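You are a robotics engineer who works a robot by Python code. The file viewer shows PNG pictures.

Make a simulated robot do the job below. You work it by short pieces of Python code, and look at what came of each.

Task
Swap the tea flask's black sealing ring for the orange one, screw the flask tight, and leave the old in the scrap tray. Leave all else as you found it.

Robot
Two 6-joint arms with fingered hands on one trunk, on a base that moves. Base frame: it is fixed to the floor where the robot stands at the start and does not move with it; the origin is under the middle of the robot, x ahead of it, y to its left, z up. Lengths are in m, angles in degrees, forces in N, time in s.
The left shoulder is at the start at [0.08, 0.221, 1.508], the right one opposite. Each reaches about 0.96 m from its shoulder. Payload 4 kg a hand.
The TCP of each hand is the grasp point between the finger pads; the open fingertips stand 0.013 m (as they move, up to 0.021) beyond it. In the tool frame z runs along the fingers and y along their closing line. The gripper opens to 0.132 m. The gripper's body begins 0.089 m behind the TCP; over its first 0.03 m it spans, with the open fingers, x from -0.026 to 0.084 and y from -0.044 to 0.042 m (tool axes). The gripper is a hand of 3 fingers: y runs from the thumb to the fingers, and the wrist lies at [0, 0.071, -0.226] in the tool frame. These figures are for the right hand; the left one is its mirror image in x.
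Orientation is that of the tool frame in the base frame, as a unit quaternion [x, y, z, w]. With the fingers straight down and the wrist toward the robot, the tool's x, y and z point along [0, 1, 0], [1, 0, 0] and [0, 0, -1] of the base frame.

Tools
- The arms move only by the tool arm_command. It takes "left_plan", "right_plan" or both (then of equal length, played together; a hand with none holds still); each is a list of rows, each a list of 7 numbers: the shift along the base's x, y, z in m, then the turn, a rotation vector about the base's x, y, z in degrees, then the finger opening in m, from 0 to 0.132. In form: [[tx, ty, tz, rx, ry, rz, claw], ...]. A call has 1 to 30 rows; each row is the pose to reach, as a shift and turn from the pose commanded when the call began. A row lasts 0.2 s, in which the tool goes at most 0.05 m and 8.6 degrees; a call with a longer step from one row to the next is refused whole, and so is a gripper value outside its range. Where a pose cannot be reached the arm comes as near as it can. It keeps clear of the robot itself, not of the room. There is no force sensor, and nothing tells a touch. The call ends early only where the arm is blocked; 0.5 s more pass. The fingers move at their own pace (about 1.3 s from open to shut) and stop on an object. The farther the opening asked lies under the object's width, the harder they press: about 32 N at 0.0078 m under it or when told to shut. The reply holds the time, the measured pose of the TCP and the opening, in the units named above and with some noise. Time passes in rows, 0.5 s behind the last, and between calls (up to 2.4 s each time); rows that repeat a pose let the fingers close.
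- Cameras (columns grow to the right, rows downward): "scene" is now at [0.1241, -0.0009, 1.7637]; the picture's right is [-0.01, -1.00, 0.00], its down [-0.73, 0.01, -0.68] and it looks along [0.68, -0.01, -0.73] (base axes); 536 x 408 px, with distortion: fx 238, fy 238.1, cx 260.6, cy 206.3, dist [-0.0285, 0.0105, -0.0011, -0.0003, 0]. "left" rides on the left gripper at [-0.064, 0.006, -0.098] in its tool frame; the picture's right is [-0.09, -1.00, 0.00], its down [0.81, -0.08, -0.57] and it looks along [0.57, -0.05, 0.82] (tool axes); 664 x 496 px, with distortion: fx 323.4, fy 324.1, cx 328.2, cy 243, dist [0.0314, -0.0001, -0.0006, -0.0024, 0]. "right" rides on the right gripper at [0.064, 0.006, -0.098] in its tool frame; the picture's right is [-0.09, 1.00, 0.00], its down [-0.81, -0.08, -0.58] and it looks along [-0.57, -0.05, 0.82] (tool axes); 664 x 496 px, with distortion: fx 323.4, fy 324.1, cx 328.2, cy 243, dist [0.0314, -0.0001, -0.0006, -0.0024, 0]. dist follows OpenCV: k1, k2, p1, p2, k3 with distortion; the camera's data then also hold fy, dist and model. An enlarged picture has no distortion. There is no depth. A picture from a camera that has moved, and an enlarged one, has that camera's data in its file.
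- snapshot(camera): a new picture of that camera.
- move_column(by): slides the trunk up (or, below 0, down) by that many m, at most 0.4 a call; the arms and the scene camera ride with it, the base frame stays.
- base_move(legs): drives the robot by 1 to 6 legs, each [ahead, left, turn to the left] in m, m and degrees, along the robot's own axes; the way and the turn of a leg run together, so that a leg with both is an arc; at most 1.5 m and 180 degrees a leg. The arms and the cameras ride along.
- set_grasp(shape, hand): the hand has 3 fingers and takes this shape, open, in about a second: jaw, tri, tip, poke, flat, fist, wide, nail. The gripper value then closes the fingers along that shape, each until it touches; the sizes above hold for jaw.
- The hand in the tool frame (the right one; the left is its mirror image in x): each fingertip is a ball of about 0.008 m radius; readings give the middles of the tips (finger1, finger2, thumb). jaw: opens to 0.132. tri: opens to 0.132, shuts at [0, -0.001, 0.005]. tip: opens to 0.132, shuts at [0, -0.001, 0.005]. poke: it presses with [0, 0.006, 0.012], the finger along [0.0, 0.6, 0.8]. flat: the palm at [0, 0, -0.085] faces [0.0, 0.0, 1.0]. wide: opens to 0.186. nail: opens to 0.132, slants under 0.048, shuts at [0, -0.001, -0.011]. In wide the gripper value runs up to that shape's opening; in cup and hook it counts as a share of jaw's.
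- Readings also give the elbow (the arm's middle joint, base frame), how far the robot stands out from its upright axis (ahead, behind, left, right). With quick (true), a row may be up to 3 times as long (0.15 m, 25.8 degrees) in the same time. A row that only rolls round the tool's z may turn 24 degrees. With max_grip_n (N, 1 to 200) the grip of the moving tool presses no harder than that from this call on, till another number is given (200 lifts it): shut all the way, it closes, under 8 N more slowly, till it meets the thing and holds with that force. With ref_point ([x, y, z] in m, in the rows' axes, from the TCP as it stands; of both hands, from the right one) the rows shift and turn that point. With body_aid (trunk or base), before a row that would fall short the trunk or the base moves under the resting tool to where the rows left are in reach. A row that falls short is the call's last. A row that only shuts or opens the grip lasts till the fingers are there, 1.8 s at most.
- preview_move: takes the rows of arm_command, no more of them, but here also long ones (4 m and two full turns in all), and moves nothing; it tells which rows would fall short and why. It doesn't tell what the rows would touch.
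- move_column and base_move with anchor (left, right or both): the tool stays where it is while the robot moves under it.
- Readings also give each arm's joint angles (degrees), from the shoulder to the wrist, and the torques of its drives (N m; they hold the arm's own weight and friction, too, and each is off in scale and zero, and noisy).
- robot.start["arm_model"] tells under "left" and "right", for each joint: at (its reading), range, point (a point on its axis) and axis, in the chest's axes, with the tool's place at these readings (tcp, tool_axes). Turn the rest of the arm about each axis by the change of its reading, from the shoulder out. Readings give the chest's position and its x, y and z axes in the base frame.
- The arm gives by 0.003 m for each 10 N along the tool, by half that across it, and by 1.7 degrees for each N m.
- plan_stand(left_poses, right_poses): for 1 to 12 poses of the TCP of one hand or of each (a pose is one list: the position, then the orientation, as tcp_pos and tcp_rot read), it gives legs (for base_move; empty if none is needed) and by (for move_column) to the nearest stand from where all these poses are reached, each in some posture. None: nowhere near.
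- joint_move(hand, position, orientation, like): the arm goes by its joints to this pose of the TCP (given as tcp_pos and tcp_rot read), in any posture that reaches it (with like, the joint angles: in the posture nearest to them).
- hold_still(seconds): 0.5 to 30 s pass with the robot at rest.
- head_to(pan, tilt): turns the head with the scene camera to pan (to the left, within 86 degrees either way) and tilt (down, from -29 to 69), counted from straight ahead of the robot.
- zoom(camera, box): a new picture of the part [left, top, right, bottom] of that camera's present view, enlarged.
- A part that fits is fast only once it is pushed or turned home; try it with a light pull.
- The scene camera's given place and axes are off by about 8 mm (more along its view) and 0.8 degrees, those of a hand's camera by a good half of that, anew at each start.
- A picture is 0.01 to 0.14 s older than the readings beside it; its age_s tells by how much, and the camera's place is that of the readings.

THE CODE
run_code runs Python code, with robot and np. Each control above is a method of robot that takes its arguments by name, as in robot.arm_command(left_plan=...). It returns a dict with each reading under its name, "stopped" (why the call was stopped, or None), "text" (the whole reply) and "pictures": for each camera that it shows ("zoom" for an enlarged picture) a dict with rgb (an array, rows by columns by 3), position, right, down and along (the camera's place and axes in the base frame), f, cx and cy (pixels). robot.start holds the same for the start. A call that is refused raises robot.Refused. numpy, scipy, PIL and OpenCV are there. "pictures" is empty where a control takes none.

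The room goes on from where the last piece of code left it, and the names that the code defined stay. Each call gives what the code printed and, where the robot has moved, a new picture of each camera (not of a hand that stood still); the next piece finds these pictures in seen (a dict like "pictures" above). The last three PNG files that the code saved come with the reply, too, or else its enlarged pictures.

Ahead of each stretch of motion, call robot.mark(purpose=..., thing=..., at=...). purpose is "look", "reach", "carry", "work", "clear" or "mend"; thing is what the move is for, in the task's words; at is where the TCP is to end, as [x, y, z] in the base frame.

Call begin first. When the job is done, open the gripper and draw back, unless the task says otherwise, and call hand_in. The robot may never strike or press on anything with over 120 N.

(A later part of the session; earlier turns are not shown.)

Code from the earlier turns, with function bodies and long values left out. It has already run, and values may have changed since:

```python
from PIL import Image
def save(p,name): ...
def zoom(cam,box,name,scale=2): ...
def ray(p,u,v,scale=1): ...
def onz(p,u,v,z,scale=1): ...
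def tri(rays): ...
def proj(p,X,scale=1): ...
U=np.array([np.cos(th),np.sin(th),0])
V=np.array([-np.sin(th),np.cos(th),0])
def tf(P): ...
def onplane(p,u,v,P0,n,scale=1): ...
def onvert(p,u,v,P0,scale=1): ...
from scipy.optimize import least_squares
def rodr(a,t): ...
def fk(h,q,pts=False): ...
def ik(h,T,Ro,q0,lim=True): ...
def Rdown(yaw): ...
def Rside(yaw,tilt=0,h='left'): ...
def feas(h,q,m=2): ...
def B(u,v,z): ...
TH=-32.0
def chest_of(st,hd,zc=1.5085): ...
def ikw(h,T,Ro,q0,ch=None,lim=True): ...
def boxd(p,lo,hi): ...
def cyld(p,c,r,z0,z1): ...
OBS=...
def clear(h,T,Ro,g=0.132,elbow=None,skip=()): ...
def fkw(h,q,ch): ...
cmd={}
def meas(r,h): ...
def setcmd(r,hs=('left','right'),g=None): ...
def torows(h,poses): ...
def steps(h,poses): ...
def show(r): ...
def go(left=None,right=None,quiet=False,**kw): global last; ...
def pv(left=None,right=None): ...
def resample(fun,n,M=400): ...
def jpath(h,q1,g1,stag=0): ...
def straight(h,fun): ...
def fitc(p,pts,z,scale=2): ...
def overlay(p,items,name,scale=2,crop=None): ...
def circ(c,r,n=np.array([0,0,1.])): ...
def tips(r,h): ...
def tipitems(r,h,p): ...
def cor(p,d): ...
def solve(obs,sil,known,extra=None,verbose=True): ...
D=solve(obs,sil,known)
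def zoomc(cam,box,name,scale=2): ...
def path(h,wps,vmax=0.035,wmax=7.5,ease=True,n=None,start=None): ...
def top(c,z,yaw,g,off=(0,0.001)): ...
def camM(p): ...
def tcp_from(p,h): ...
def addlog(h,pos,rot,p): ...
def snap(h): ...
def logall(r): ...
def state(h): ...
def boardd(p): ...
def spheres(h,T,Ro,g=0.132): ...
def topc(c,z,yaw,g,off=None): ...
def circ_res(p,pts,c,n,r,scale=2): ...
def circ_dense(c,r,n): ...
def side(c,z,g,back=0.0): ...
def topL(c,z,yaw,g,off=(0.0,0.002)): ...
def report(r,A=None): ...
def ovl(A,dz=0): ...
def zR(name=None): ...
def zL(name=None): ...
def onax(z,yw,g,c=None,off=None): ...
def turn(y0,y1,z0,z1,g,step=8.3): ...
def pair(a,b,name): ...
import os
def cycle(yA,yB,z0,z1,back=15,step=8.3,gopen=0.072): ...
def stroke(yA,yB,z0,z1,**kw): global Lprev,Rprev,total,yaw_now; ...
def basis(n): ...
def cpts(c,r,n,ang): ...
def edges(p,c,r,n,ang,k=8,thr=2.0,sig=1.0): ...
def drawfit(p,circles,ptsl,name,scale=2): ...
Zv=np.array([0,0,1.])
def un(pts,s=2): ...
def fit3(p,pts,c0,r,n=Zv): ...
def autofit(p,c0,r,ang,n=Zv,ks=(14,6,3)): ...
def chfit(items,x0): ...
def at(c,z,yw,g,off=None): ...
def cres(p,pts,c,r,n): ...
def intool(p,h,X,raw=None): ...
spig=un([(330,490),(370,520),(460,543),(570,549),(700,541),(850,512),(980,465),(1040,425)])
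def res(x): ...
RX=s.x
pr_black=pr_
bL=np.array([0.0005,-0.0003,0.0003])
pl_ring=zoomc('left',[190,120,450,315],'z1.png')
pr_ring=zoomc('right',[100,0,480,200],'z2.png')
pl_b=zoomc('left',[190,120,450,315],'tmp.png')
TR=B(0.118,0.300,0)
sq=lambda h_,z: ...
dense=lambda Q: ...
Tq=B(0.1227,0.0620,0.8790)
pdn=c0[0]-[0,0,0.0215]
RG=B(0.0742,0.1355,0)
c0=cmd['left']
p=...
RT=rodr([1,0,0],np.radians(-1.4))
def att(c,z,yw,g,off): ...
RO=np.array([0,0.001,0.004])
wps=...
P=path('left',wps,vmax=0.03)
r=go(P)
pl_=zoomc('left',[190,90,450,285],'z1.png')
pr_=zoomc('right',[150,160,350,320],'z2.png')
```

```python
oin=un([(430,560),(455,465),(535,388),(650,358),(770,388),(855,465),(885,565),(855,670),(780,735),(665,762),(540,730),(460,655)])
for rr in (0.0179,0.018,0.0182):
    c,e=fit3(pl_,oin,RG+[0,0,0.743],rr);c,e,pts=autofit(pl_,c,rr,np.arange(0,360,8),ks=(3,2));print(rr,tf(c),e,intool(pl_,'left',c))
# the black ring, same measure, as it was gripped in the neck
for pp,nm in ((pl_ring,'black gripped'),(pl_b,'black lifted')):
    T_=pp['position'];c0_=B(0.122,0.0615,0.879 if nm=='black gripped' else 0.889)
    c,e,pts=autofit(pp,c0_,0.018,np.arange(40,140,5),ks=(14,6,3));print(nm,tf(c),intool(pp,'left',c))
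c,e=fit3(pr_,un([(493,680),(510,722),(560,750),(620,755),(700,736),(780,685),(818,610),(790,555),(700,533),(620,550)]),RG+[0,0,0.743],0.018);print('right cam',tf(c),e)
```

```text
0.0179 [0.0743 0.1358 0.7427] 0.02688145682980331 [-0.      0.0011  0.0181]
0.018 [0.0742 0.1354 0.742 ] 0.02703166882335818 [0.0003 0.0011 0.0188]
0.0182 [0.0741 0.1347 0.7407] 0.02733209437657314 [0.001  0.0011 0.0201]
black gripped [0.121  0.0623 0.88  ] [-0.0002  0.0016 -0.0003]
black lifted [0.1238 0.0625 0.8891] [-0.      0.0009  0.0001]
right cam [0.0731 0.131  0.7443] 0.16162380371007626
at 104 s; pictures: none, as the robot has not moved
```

```python
c0=cmd['left'];pdn=c0[0]-[0,0,0.017]
P=[(c0[0]-[0,0,0.008],c0[1],0.064),(c0[0]-[0,0,0.014],c0[1],0.062),(pdn,c0[1],0.06),(pdn,c0[1],0.06),(pdn,c0[1],0.03)]
r=go(P,max_grip_n=10);logall(r);report(r)
pl_=zoomc('left',[190,120,450,315],'z1.png')
def ringpose(p,c0,n0=Zv,r_=0.018,ang=np.arange(0,360,6),ks=(10,5,3)):
    c=np.array(c0);n=np.array(n0,float)
    for k in ks:
        pts=edges(p,c,r_,n,ang,k)
        def res(x):
            m=Zv+x[3]*U+x[4]*V;return cres(p,pts,x[:3],r_,m/np.linalg.norm(m))*1000
        s=least_squares(res,np.r_[c,n@U,n@V],x_scale=0.001,loss='soft_l1',f_scale=0.1);c=s.x[:3];n=Zv+s.x[3]*U+s.x[4]*V;n/=np.linalg.norm(n)
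    print('ring',tf(c),'tilt uv',np.degrees(s.x[3:5]).round(1),'rms',np.sqrt((s.fun**2).mean()).round(3),'tool',intool(p,'left',c));return c,n,pts
T,Ro=state('left');c,n,pts=ringpose(pl_,T+Ro@np.array([0,0.001,0.001]));drawfit(pl_,[(c,0.018,n)],[pts],'z1.png')
```

```text
left uvz [0.0756 0.1353 0.7442] err mm [ 0.8 -0.5 -0.5] deg [ 0.   -0.02  0.16] w 0.0443 q [ -5.   0.   0.  68.  40. -50. 106.] tq [ 0.3   7.58 -1.65  7.27  0.07  0.05  0.2 ]
right uvz [0.1198 0.0577 0.818 ] err mm [ 0.7 -0.4 -3.3] deg [ 0.19  0.16 -0.17] w 0.0512 q [-28.   1.   0.  35. 130. -62. -61.] tq [-0.08  5.26 -1.42  5.31  0.36 -0.9  -0.22]
t 106.2 chest [0.3131, -0.2573, 1.5083] stopped None
left state [0.0756 0.136  0.7456] [1.1 0.1 0.9] [-0.11  0.01  0.28] tips [[-0.0123, 0.0286, 0.0046], [0.0119, 0.0299, 0.0051], [-0.0001, -0.0308, 0.0033]]
right state [0.1199 0.0584 0.8188] [ 1.3  0.1 -2.5] [ 0.17  0.18 -0.05] tips [[0.0124, 0.0346, 0.005], [-0.0122, 0.0344, 0.004], [-0.0001, -0.0334, 0.0031]]
ring [0.0757 0.1355 0.744 ] tilt uv [0.3 0.1] rms 0.019 tool [ 0.0005 -0.0002  0.0016]
at 106 s; pictures: scene, left, z1.png
```

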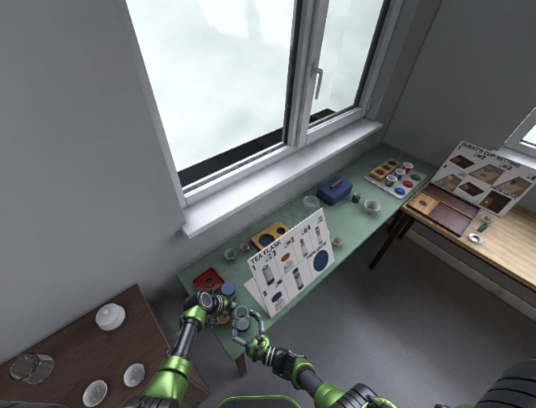

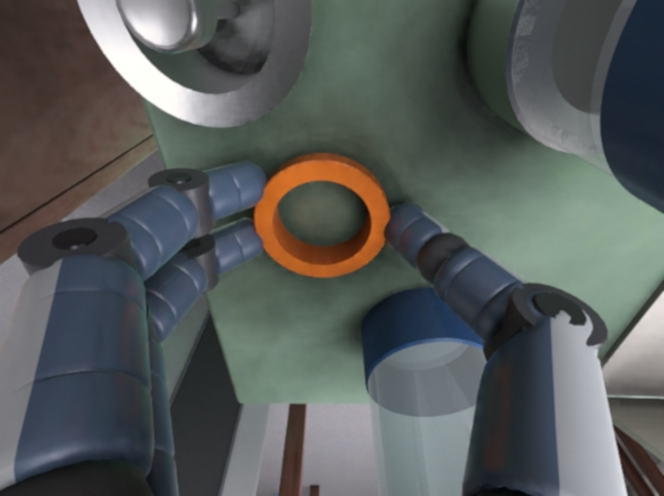

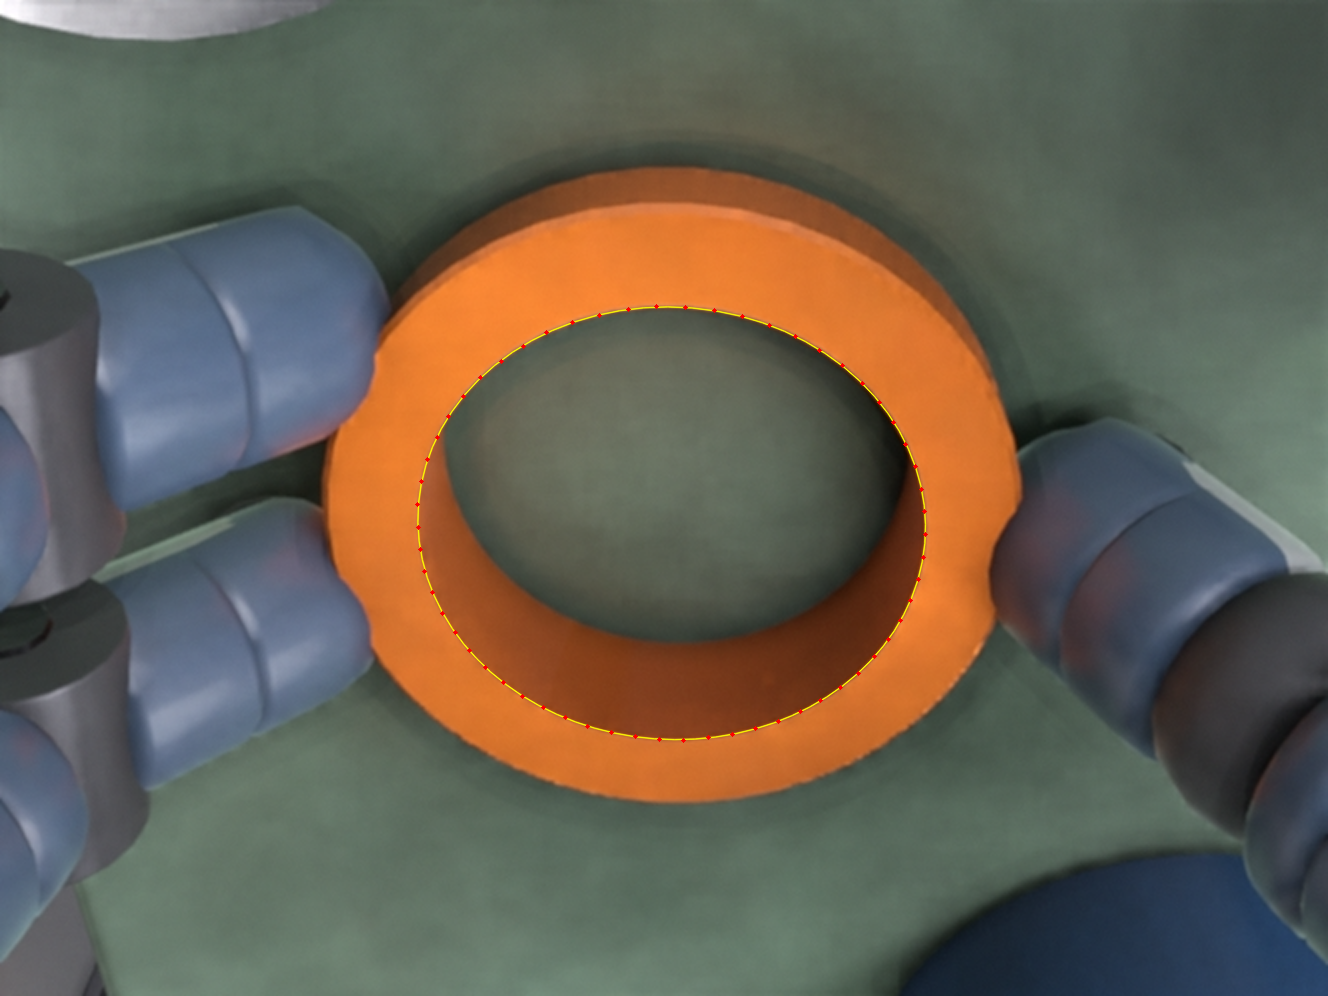

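```python
c0=cmd['left'];A=B(0.1212,0.0612,0);RO=np.array([0.0005,-0.0002,0.0016]);bL=np.array([0.0005,0.0003,0.0005])
wps=[(c0[0]+[0,0,0.06],c0[1],0.03),att(B(0.078,0.13,0),0.875,174,0.03,RO),att(B(0.098,0.098,0),0.908,178,0.03,RO),att(A,0.905,180,0.03,RO),att(A,0.8905,180,0.03,RO)]
P=[(c0[0]+[0,0,0.007],c0[1],0.03)]+path('left',wps,vmax=0.026)
for p in P: print(tf(p[0]),clear('left',p[0],p[1],0.045,skip=('table',)),round(OBS['body'](tf(p[0]-[0,0,0.0145]))-0.025,3))
r=robot.preview_move(left_plan=torows('left',P));print(r['text'])
assert 'every row is in reach' in r['text']
robot.mark(purpose='carry',thing='orange sealing ring',at=list(map(float,A+[0,0,0.880])))
r=go(P);logall(r);report(r)
pl_=zoomc('left',[190,120,450,315],'z1.png');pr_=zR('z2.png')
T,Ro=state('left');c,n,pts=ringpose(pl_,T+Ro@RO)
```

```text
[0.0747 0.1353 0.7517] (np.float64(0.01), 'body', 8) 0.034
[0.0747 0.1353 0.76  ] (np.float64(0.013), 'body', 8) 0.034
[0.0747 0.1353 0.7766] (np.float64(0.017), 'str', 1) 0.034
[0.0747 0.1353 0.7952] (np.float64(0.018), 'str', 1) 0.034
[0.0748 0.1352 0.8166] (np.float64(0.025), 'body', 5) 0.033
[0.0754 0.1339 0.8412] (np.float64(0.029), 'body', 5) 0.032
[0.0768 0.1314 0.8653] (np.float64(0.031), 'body', 2) 0.029
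[0.0806 0.1252 0.886 ] (np.float64(0.026), 'body', 2) 0.022
[0.091  0.1086 0.9037] (np.float64(0.023), 'body', 2) 0.007
[0.1018 0.0912 0.9074] (np.float64(0.022), 'body', 2) -0.003
[0.1146 0.071  0.9065] (np.float64(0.021), 'body', 2) -0.005
[0.1208 0.0612 0.9046] (np.float64(0.019), 'body', 2) -0.007
[0.1208 0.0612 0.89  ] (np.float64(0.004), 'body', 2) -0.021
every row is in reach
left fingertips at the last pose, as now bent (base frame): [[0.688, -0.051, 0.886], [0.675, -0.07, 0.886], [0.733, -0.093, 0.886]]
left uvz [0.122  0.062  0.8895] err mm [ 1.5  0.1 -0.5] deg [-0.34  0.22 -0.1 ] w 0.0429 q [-20.  -8.   0. 102.  21. -61. 146.] tq [ 0.24  6.52 -2.11  9.65  0.25  0.55  0.09]
right uvz [0.1198 0.0578 0.818 ] err mm [ 0.8 -0.3 -3.3] deg [ 0.19  0.16 -0.17] w 0.0512 q [-28.   1.   0.  35. 130. -62. -61.] tq [-0.23  5.26 -1.42  5.53  0.34 -0.88 -0.24]
t 109.3 chest [0.3131, -0.2572, 1.5083] stopped None
left state [0.123  0.0605 0.8884] [ 1.5 -1.8 -1.6] [-0.24  0.15 -0.09] tips [[-0.0123, 0.0286, 0.0046], [0.0117, 0.03, 0.0056], [-0.0001, -0.0303, 0.0042]]
right state [0.12   0.0585 0.8187] [ 1.4  0.2 -2.5] [ 0.16  0.18 -0.04] tips [[0.0124, 0.0346, 0.005], [-0.0122, 0.0344, 0.004], [-0.0001, -0.0334, 0.0031]]
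ring [0.1228 0.0599 0.8865] tilt uv [-0.1 -0.5] rms 0.051 tool [0.0006 0.0001 0.0019]
at 109 s; pictures: scene, left, z1.png, z2.png
```

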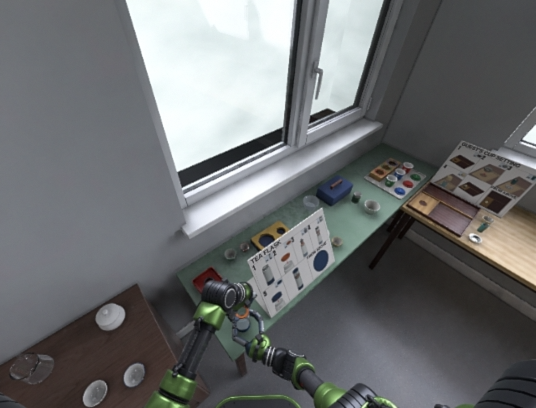

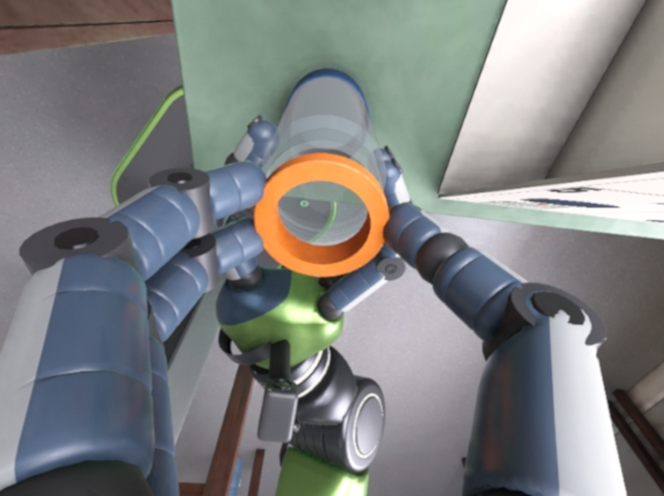

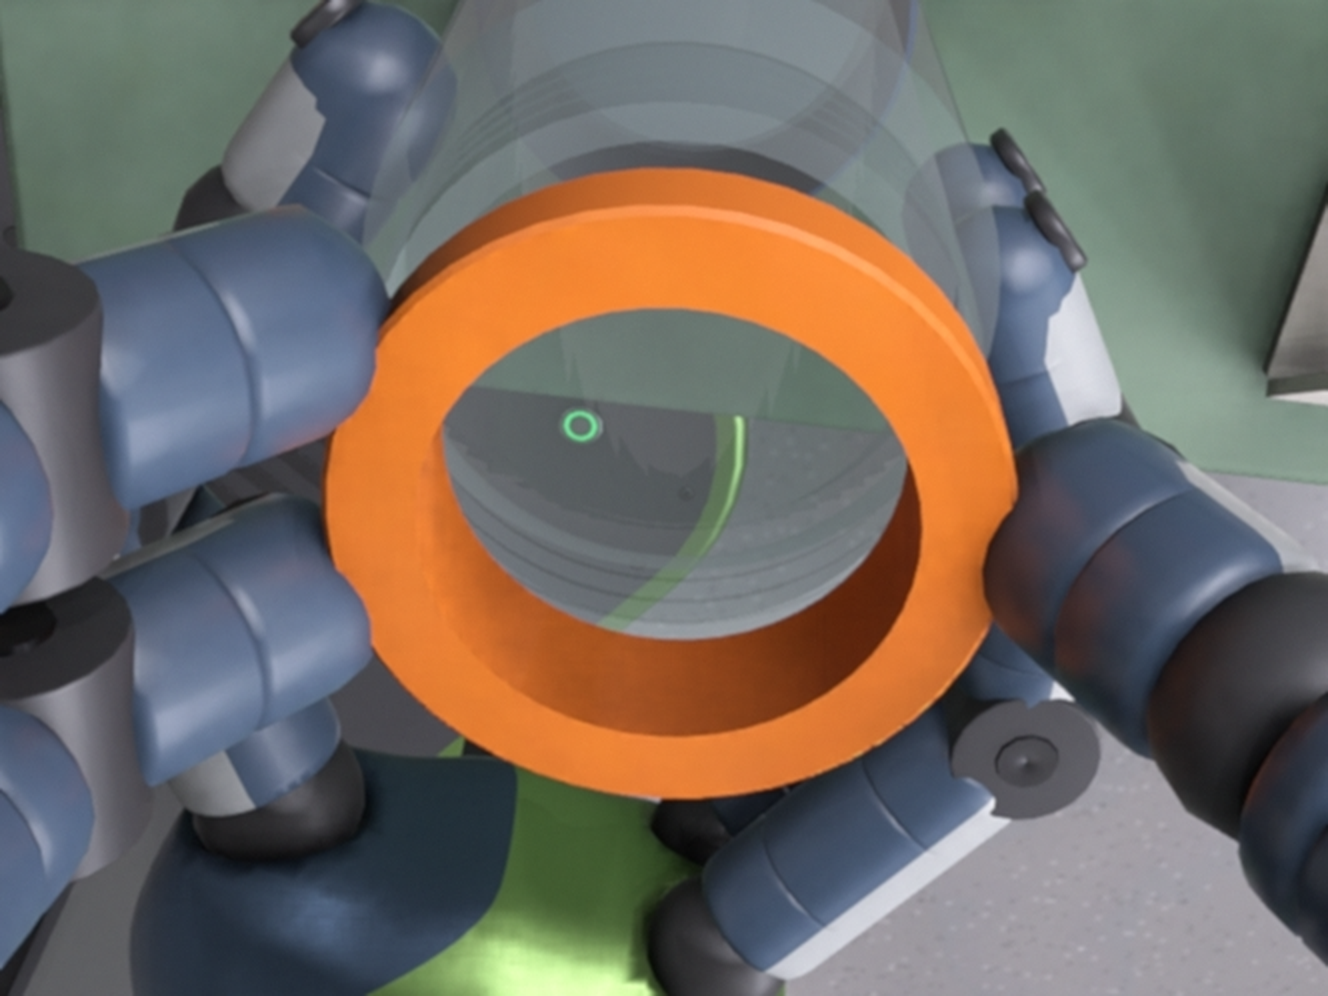

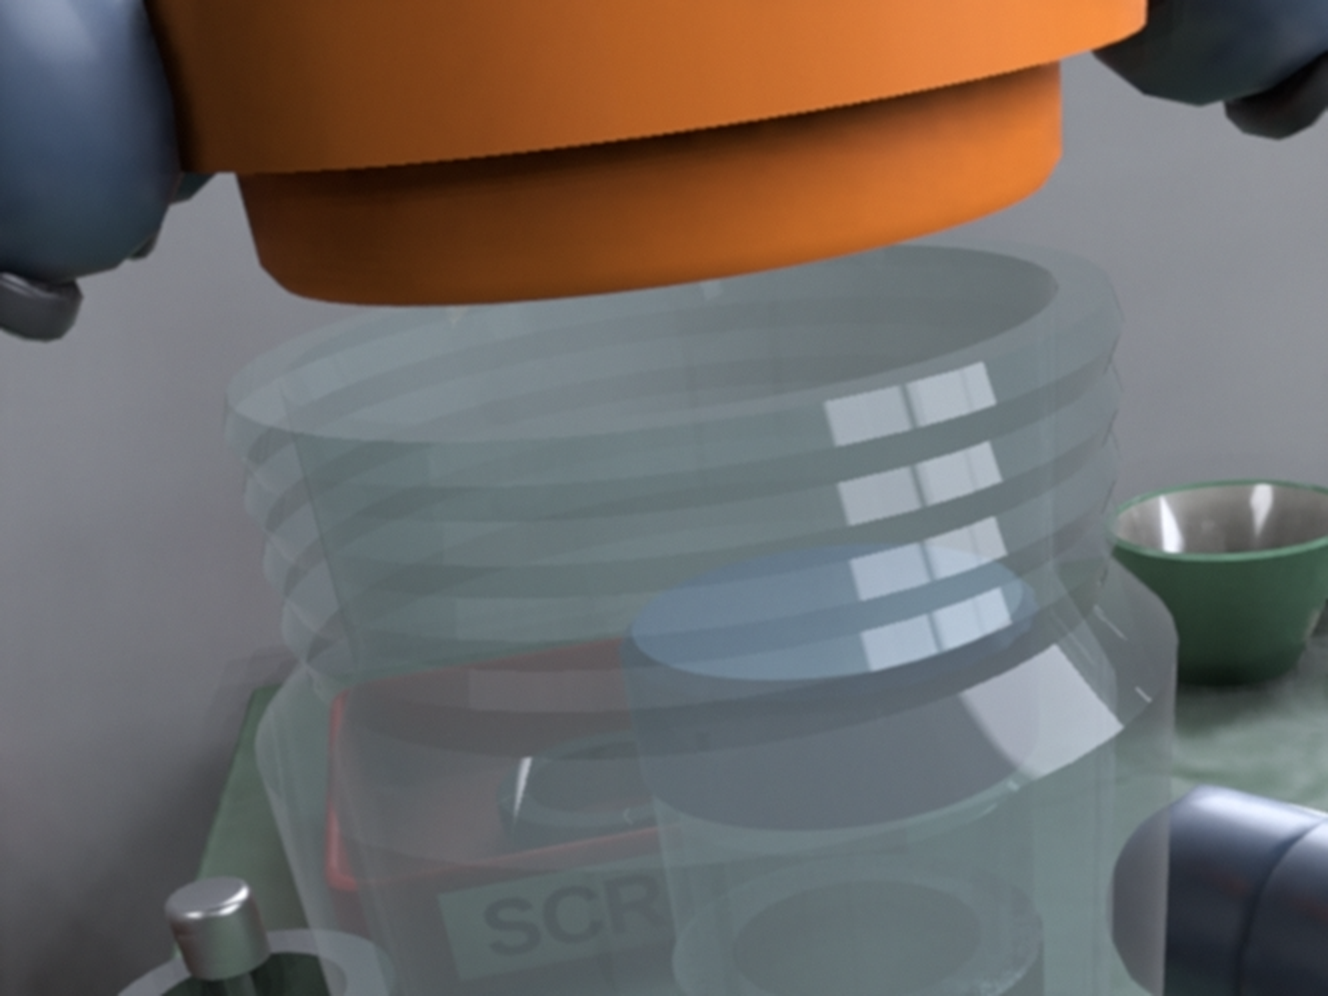

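```python
spb=un([(262,265),(300,296),(400,305),(520,301),(700,282),(880,248),(1000,210),(1050,180),(1060,155)])
nin=un([(282,392),(1058,287),(1030,265),(940,247),(1020,318),(900,357)])
nout=un([(230,398),(270,425),(380,441),(520,438),(700,420),(825,401),(984,361),(1080,322),(1116,292),(1080,257),(990,240),(300,340)])
cs,e=fit3(pr_,spb,A+[0,0,0.875],0.0211);print('spigot bottom',tf(cs),e)
cb,e=fit3(pr_black,spig,A+[0,0,0.866],0.0211);print('black spigot seated',tf(cb),e)
for rr in (0.0240,0.0245):
    cn,e=fit3(pr_,nout,A+[0,0,0.8715],rr);print('neck outer',rr,tf(cn),e)
for rr in (0.0212,0.0216):
    cn,e=fit3(pr_,nin,A+[0,0,0.8715],rr);print('neck inner',rr,tf(cn),e)
ninL=un([(530,185),(600,152),(690,142),(770,153),(840,186)]);noutL=un([(430,225),(500,152),(590,112),(690,101),(790,118),(870,160)])
for z in (0.869,0.870,0.871):
    for nm,pp,rr in (('in',ninL,0.0214),('out',noutL,0.0243)):
        s=least_squares(lambda x:cres(pl_,pp,B(x[0],x[1],z),rr,Zv)*1000,[0.122,0.06],x_scale=0.001);print(z,nm,s.x,np.abs(s.fun).max().round(2))
```

```text
spigot bottom [0.12   0.0592 0.8768] 0.27534429964274565
black spigot seated [0.1206 0.0628 0.8652] 0.12438769155502144
neck outer 0.024 [0.1201 0.0587 0.8718] 0.12669116173131958
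neck outer 0.0245 [0.1203 0.0609 0.8714] 0.12936975888632982
neck inner 0.0212 [0.1197 0.0588 0.8719] 0.19866998369142735
neck inner 0.0216 [0.1199 0.0607 0.8716] 0.20247901857102235
0.869 in [0.1236 0.0615] 0.07
0.869 out [0.1235 0.0615] 0.19
0.87 in [0.1236 0.0618] 0.07
0.87 out [0.1235 0.0618] 0.22
0.871 in [0.1236 0.0622] 0.08
0.871 out [0.1236 0.0621] 0.26
at 109 s; pictures: none, as the robot has not moved
```

```python
c0=cmd['left'];p1=c0[0]+0.0005*U+0.002*V
robot.mark(purpose='work',thing='orange sealing ring (press into the neck)',at=list(map(float,p1-[0,0,0.012])))
P=[(p1-[0,0,z],c0[1],0.03) for z in (0.001,0.003,0.0055,0.008,0.0103)]
r=go(P);logall(r);report(r)
pl_=zoomc('left',[190,120,450,315],'z1.png');pr_=zR('z2.png')
T,Ro=state('left');c,n,pts=ringpose(pl_,T+Ro@RO)
Image.fromarray(np.hstack([pr_black['rgb'],pr_['rgb']])).save('z3.png')
```

```text
left uvz [0.1223 0.0645 0.8824] err mm [1.5 0.6 2.7] deg [-0.23  0.01 -0.1 ] w 0.0439 q [-20.  -8.   0. 100.  21. -60. 145.] tq [-0.2   5.65 -1.54  7.52  0.    0.4  -0.1 ]
right uvz [0.1197 0.0579 0.818 ] err mm [ 0.8 -0.2 -3.3] deg [ 0.12  0.13 -0.1 ] w 0.0512 q [-28.   1.   0.  35. 130. -62. -61.] tq [-0.03  5.58 -1.46  5.1   0.08 -1.28 -0.29]
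t 110.7 chest [0.312, -0.2587, 1.5079] stopped None
left state [0.123  0.0637 0.8821] [ 1.7 -0.5  2.4] [-0.28 -0.16 -0.1 ] tips [[-0.0123, 0.0286, 0.0046], [0.0118, 0.0295, 0.005], [-0.0001, -0.0303, 0.0042]]
right state [0.1199 0.0587 0.8187] [ 1.4  0.4 -2.6] [ 0.14  0.17 -0.03] tips [[0.0124, 0.0346, 0.005], [-0.0122, 0.0344, 0.004], [-0.0001, -0.0334, 0.0031]]
ring [0.123  0.0626 0.8811] tilt uv [-0.8 -6.4] rms 0.021 tool [ 0.0011 -0.      0.001 ]
at 111 s; pictures: scene, left, z1.png, z2.png, z3.png
```

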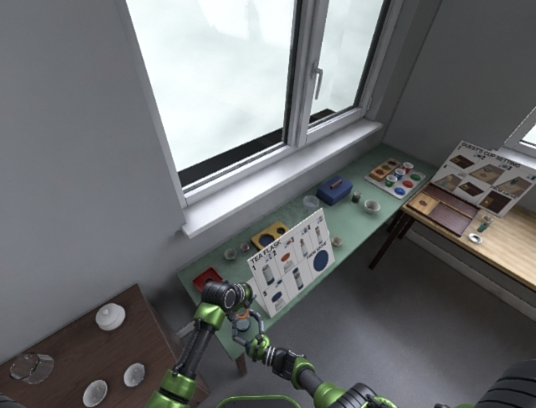

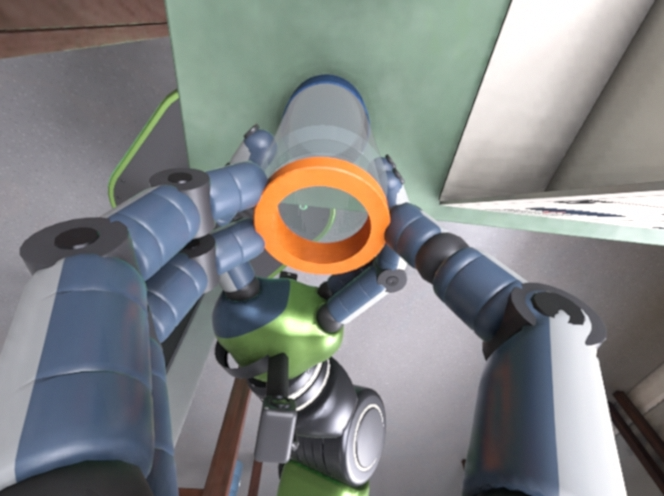

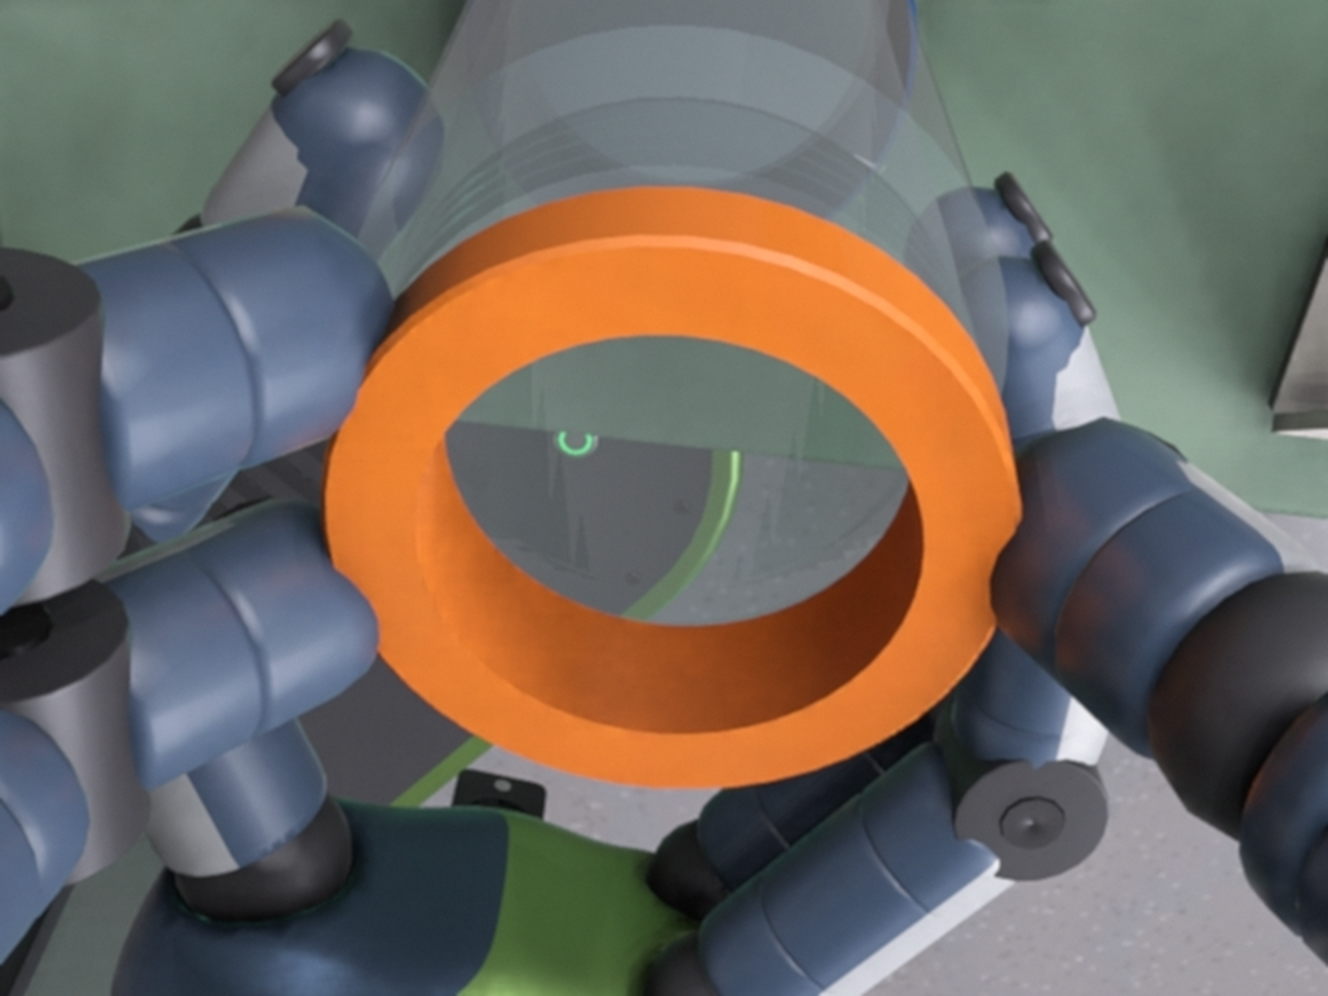

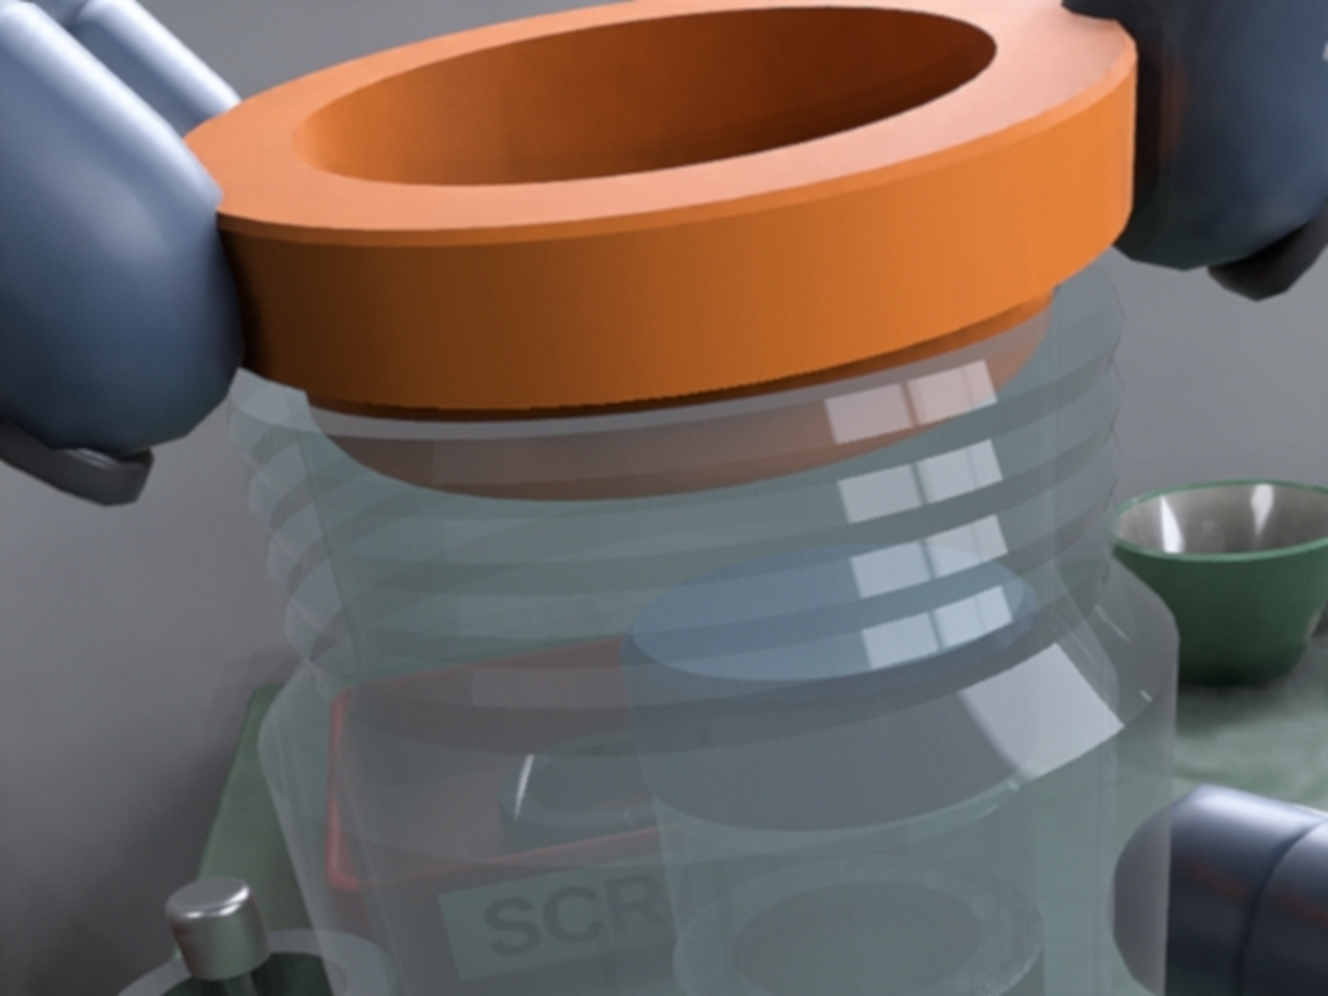

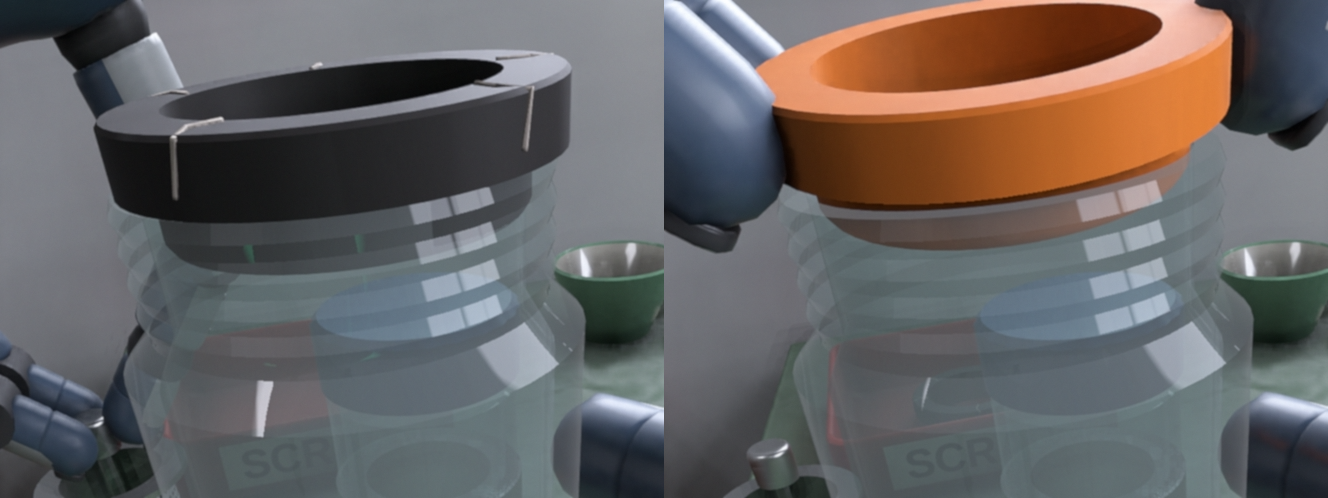

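```python
rinR=un([(295,143),(350,178),(470,186),(650,171),(850,128),(960,85),(997,45),(950,15),(820,8),(600,30),(400,80)])
fb=un([(245,368),(310,392),(420,407),(560,407),(720,391),(880,355),(1050,292),(1115,245),(1132,210)])
sb=un([(320,430),(380,473),(470,495),(580,500),(720,487),(860,455),(980,400),(1040,345)])
def res(x):
    b=B(*x[:3]);n=Zv+x[3]*U+x[4]*V;n/=np.linalg.norm(n)
    return np.r_[cres(pr_,rinR,b,0.0182,n),cres(pr_,fb,b-n*0.007,0.0252,n),cres(pr_,sb,b-n*0.0128,0.0211,n)]*1000
s=least_squares(res,[0.121,0.061,0.882,0,-0.1],x_scale=0.001,loss='soft_l1',f_scale=0.3);print('right cam ring',s.x[:3],np.degrees(s.x[3:]),np.sqrt((s.fun**2).mean()),' black seated was',RX[0],0.0607,RX[1])
noutL=un([(470,228),(560,185),(690,166),(800,187),(880,230)])
for z in (0.869,0.870,0.871):
    s=least_squares(lambda x:cres(pl_,noutL,B(x[0],x[1],z),0.0243,Zv)*1000,[0.122,0.06],x_scale=0.001);print(z,s.x,np.abs(s.fun).max().round(2))
```

```text
right cam ring [0.1205 0.0612 0.8823] [-1.5198 -5.8875] 0.11596088695634979  black seated was 0.12075201095227912 0.0607 0.8785201335003358
0.869 [0.1234 0.0623] 0.13
0.87 [0.1234 0.0627] 0.11
0.871 [0.1234 0.063 ] 0.1
at 111 s; pictures: none, as the robot has not moved
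```

```python
c0=cmd['left'];p0=c0[0];d=-0.0016*V
P=[(p0+[0,0,0.003]+0.3*d,c0[1],0.03),(p0+[0,0,0.0035]+d,c0[1],0.03),(p0+[0,0,0.002]+d,c0[1],0.03),(p0+d,c0[1],0.03),(p0-[0,0,0.0015]+d,c0[1],0.03)]
r=go(P);logall(r);report(r)
pl_=zoomc('left',[190,120,450,315],'z1.png');pr_=zR('z2.png')
T,Ro=state('left');c,n,pts=ringpose(pl_,T+Ro@RO)
```

```text
left uvz [0.1224 0.0616 0.8781] err mm [ 1.  -0.6 -0.1] deg [-0.29  0.12 -0.1 ] w 0.0439 q [-20.  -8.   0. 100.  21. -59. 145.] tq [-0.46  6.48 -1.27  8.19  0.27  0.53  0.08]
right uvz [0.1199 0.0575 0.8179] err mm [ 0.7 -0.6 -3.4] deg [ 0.19  0.16 -0.17] w 0.0512 q [-28.   1.   0.  35. 130. -62. -61.] tq [-0.52  6.19 -1.51  5.1   0.33 -1.01 -0.25]
t 112.0 chest [0.3125, -0.2586, 1.5078] stopped None
left state [0.1221 0.0621 0.8779] [ 1.   0.  -0.3] [-0.25  0.08 -0.06] tips [[-0.0123, 0.0286, 0.0046], [0.0118, 0.0295, 0.005], [-0.0001, -0.0303, 0.0042]]
right state [0.12   0.0583 0.8187] [ 1.3 -0.1 -2.5] [ 0.13  0.14 -0.04] tips [[0.0124, 0.0346, 0.005], [-0.0122, 0.0344, 0.004], [-0.0001, -0.0334, 0.0031]]
ring [0.1222 0.0615 0.8763] tilt uv [0.4 0. ] rms 0.034 tool [ 0.0007 -0.0002  0.0016]
at 112 s; pictures: scene, left, z1.png, z2.png
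```

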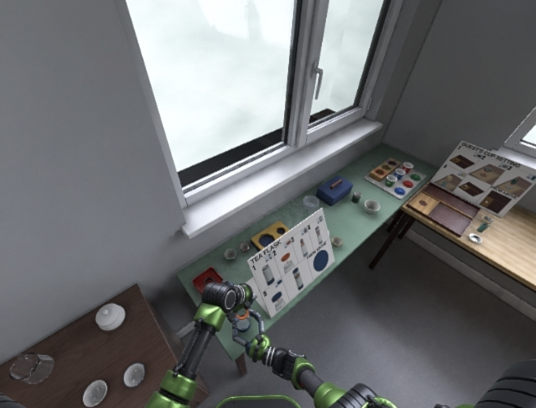

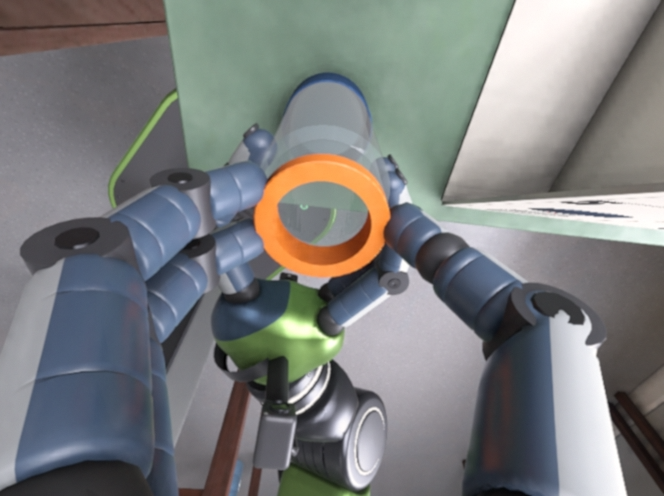

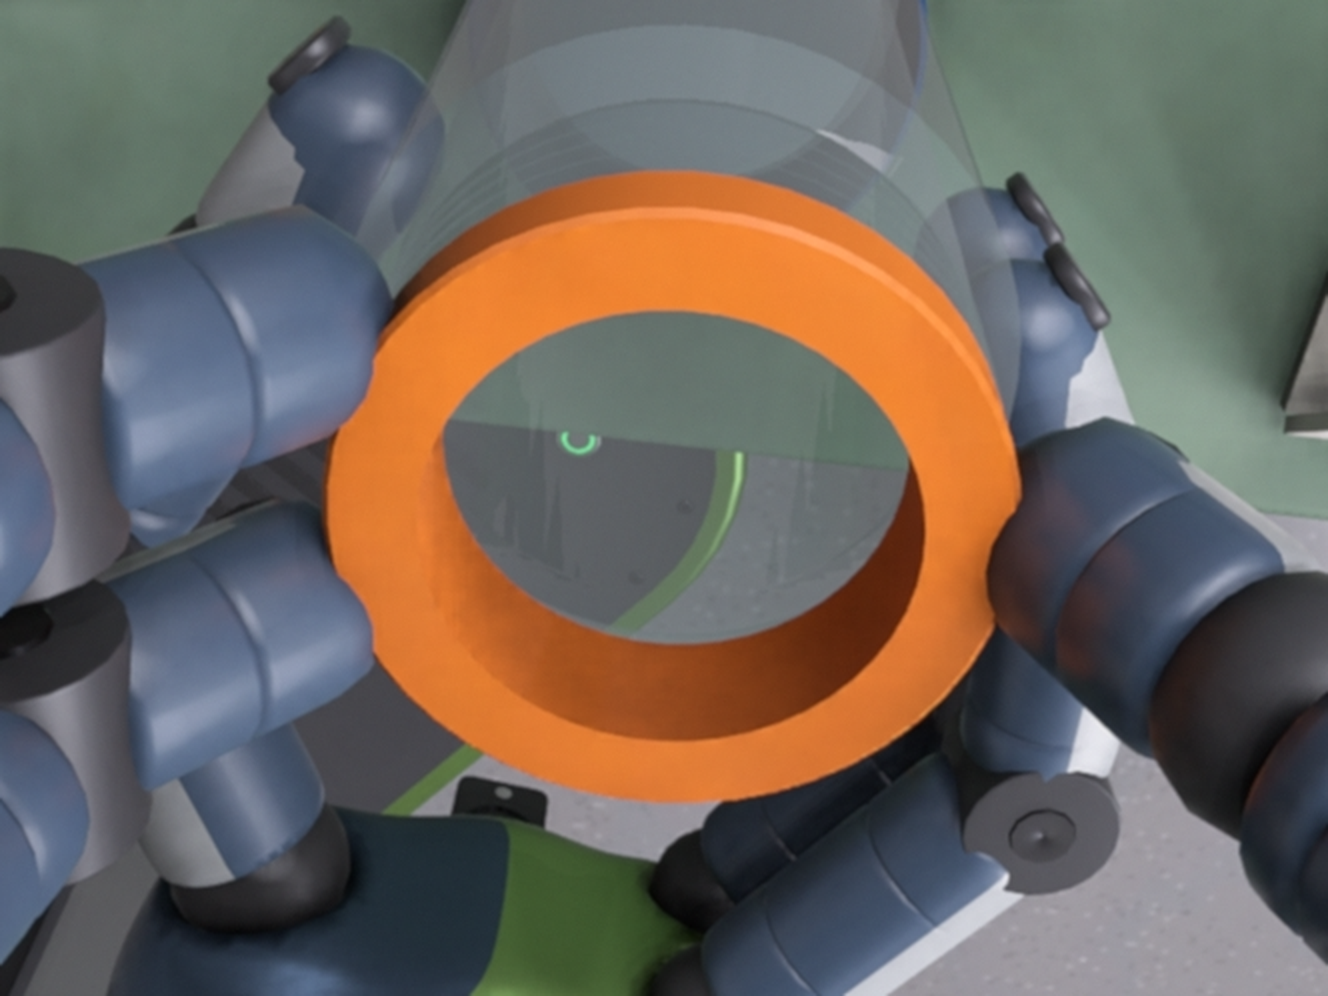

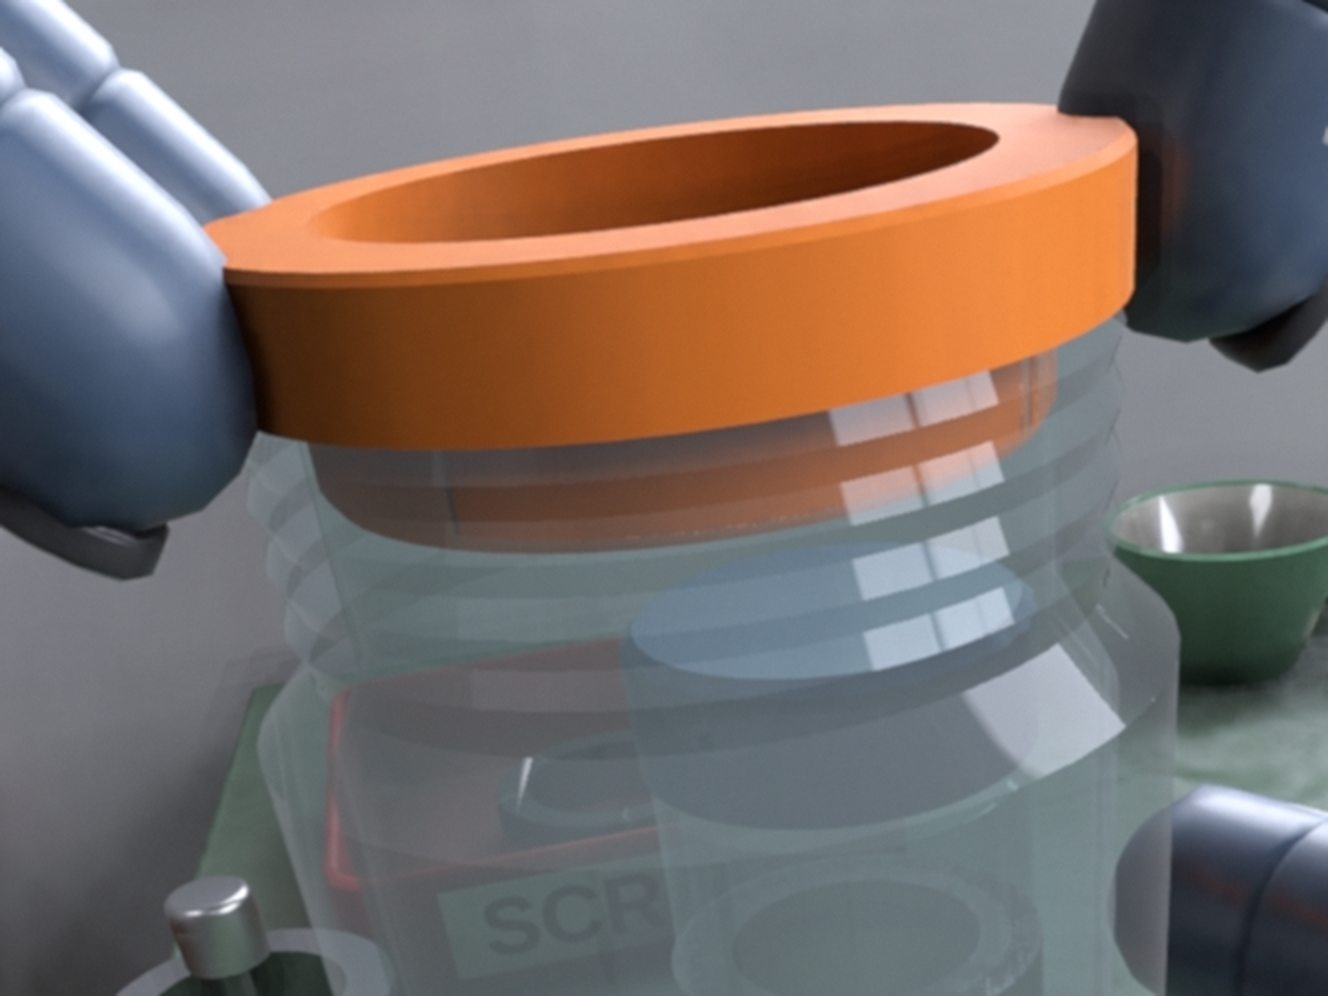

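```python
c0=cmd['left'];p_seat=c0[0]+0.0007*U
P=[(p_seat-[0,0,z],c0[1],0.03) for z in (0.001,0.0025,0.004,0.004)]
r=go(P);report(r)
pa=zR('z1.png');pl_=zoomc('left',[190,120,450,315],'tmp.png');os.remove('tmp.png')
T,Ro=state('left');c,n,pts=ringpose(pl_,T+Ro@RO)
```

```text
left uvz [0.1224 0.0628 0.8773] err mm [1.  0.8 3.1] deg [-0.23  0.01 -0.1 ] w 0.0438 q [-20.  -7.   0.  99.  21. -59. 145.] tq [-0.21  4.71 -1.54  6.68  0.28  0.59  0.03]
right uvz [0.12   0.0576 0.8179] err mm [ 0.8 -0.6 -3.4] deg [ 0.12  0.13 -0.1 ] w 0.0511 q [-28.   1.   0.  35. 130. -62. -61.] tq [-0.84  6.26 -1.48  5.34  0.03 -1.32 -0.34]
t 112.9 chest [0.3117, -0.2588, 1.5079] stopped None
left state [0.1227 0.0628 0.8766] [1.2 0.7 2.4] [-0.13  0.04 -0.  ] tips [[-0.0123, 0.0286, 0.0046], [0.0118, 0.0295, 0.005], [0.0, -0.0304, 0.0023]]
right state [0.1202 0.0584 0.8186] [ 1.5 -0.1 -2.7] [ 0.13  0.17 -0.05] tips [[0.0124, 0.0346, 0.005], [-0.0122, 0.0344, 0.004], [-0.0001, -0.0334, 0.0031]]
ring [0.1223 0.0621 0.8762] tilt uv [0.5 0.1] rms 0.041 tool [0.0008 0.0003 0.0005]
at 113 s; pictures: scene, z1.png
```

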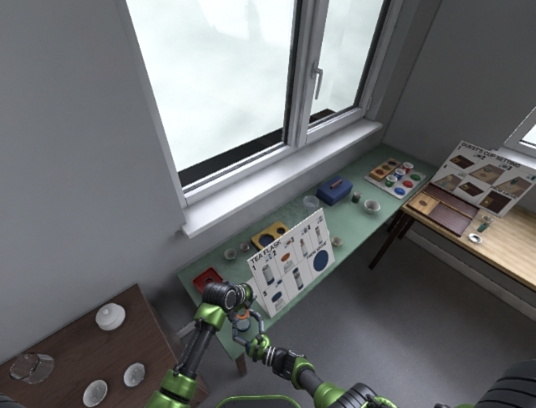

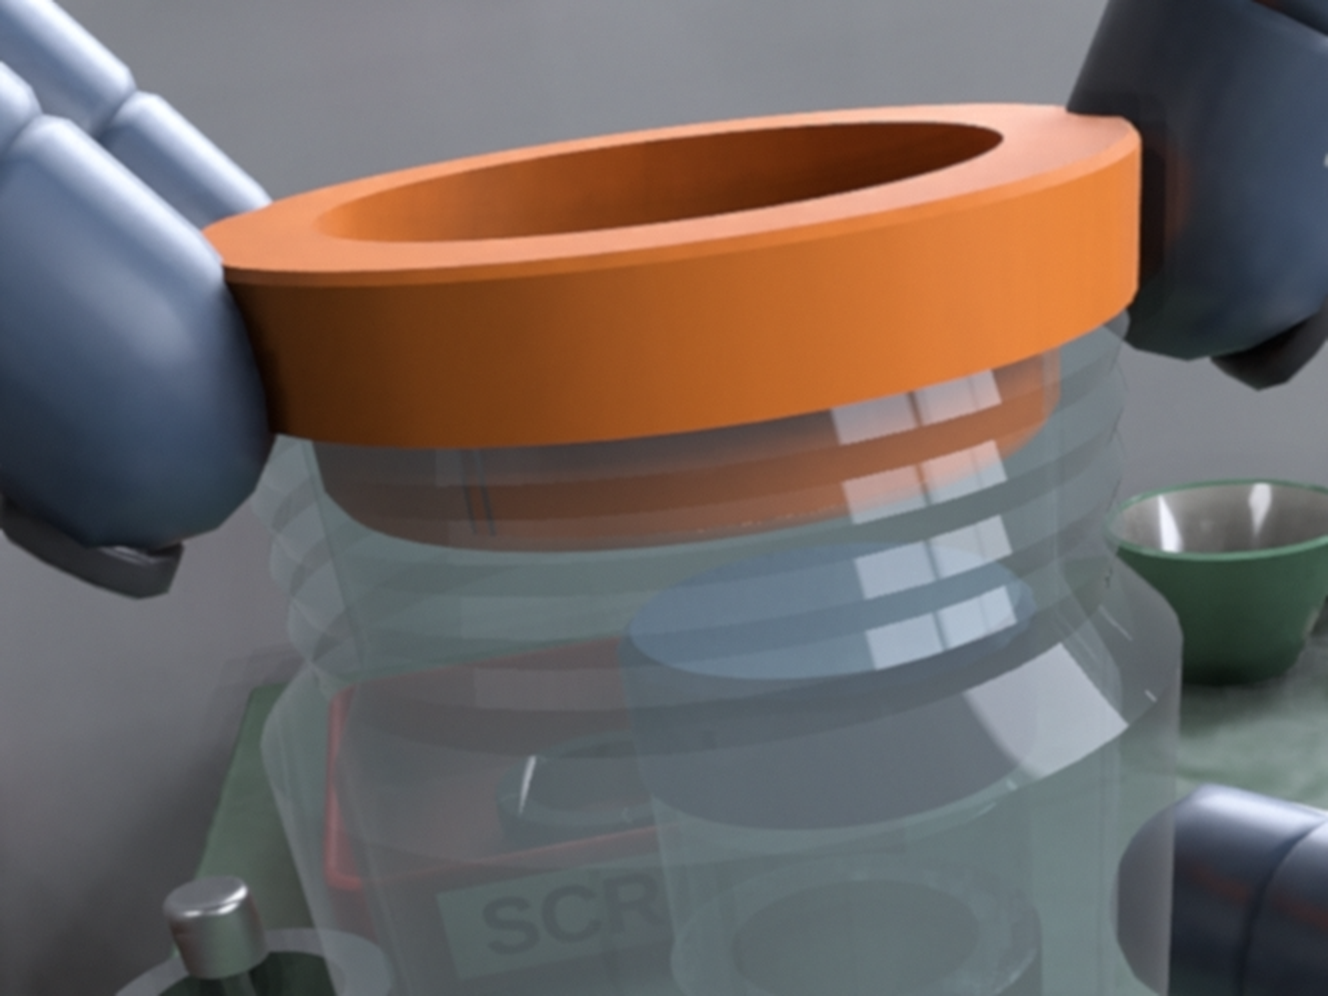

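```python
c0=cmd['left']
P=[(p_seat+[0,0,z],c0[1],0.03) for z in (-0.001,0.0012,0.0025)]
r=go(P);report(r)
pb=zR('tmp.png');os.remove('tmp.png');pair(pa,pb,'z1.png')
```

```text
left uvz [0.1232 0.0617 0.8811] err mm [ 1.1 -0.5  0.4] deg [-0.23  0.01 -0.1 ] w 0.0438 q [-20.  -8.   0. 100.  21. -60. 146.] tq [-0.14  6.38 -1.72  9.45  0.46  0.46  0.13]
right uvz [0.1201 0.0574 0.818 ] err mm [ 0.8 -0.8 -3.3] deg [ 0.19  0.16 -0.17] w 0.0511 q [-28.   1.   0.  35. 130. -62. -61.] tq [-0.93  6.38 -1.5   5.19  0.17 -1.05 -0.23]
t 114.1 chest [0.3139, -0.2588, 1.5078] stopped None
left state [0.1227 0.0622 0.8812] [0.9 0.2 0.5] [-0.15  0.12 -0.08] tips [[-0.0123, 0.0286, 0.0046], [0.0118, 0.0295, 0.005], [0.0002, -0.0303, 0.0037]]
right state [0.1202 0.0582 0.8188] [ 1.4 -0.2 -2.5] [ 0.13  0.13 -0.04] tips [[0.0124, 0.0346, 0.005], [-0.0122, 0.0344, 0.004], [-0.0001, -0.0334, 0.0031]]
at 114 s; pictures: scene, left, z1.png
```

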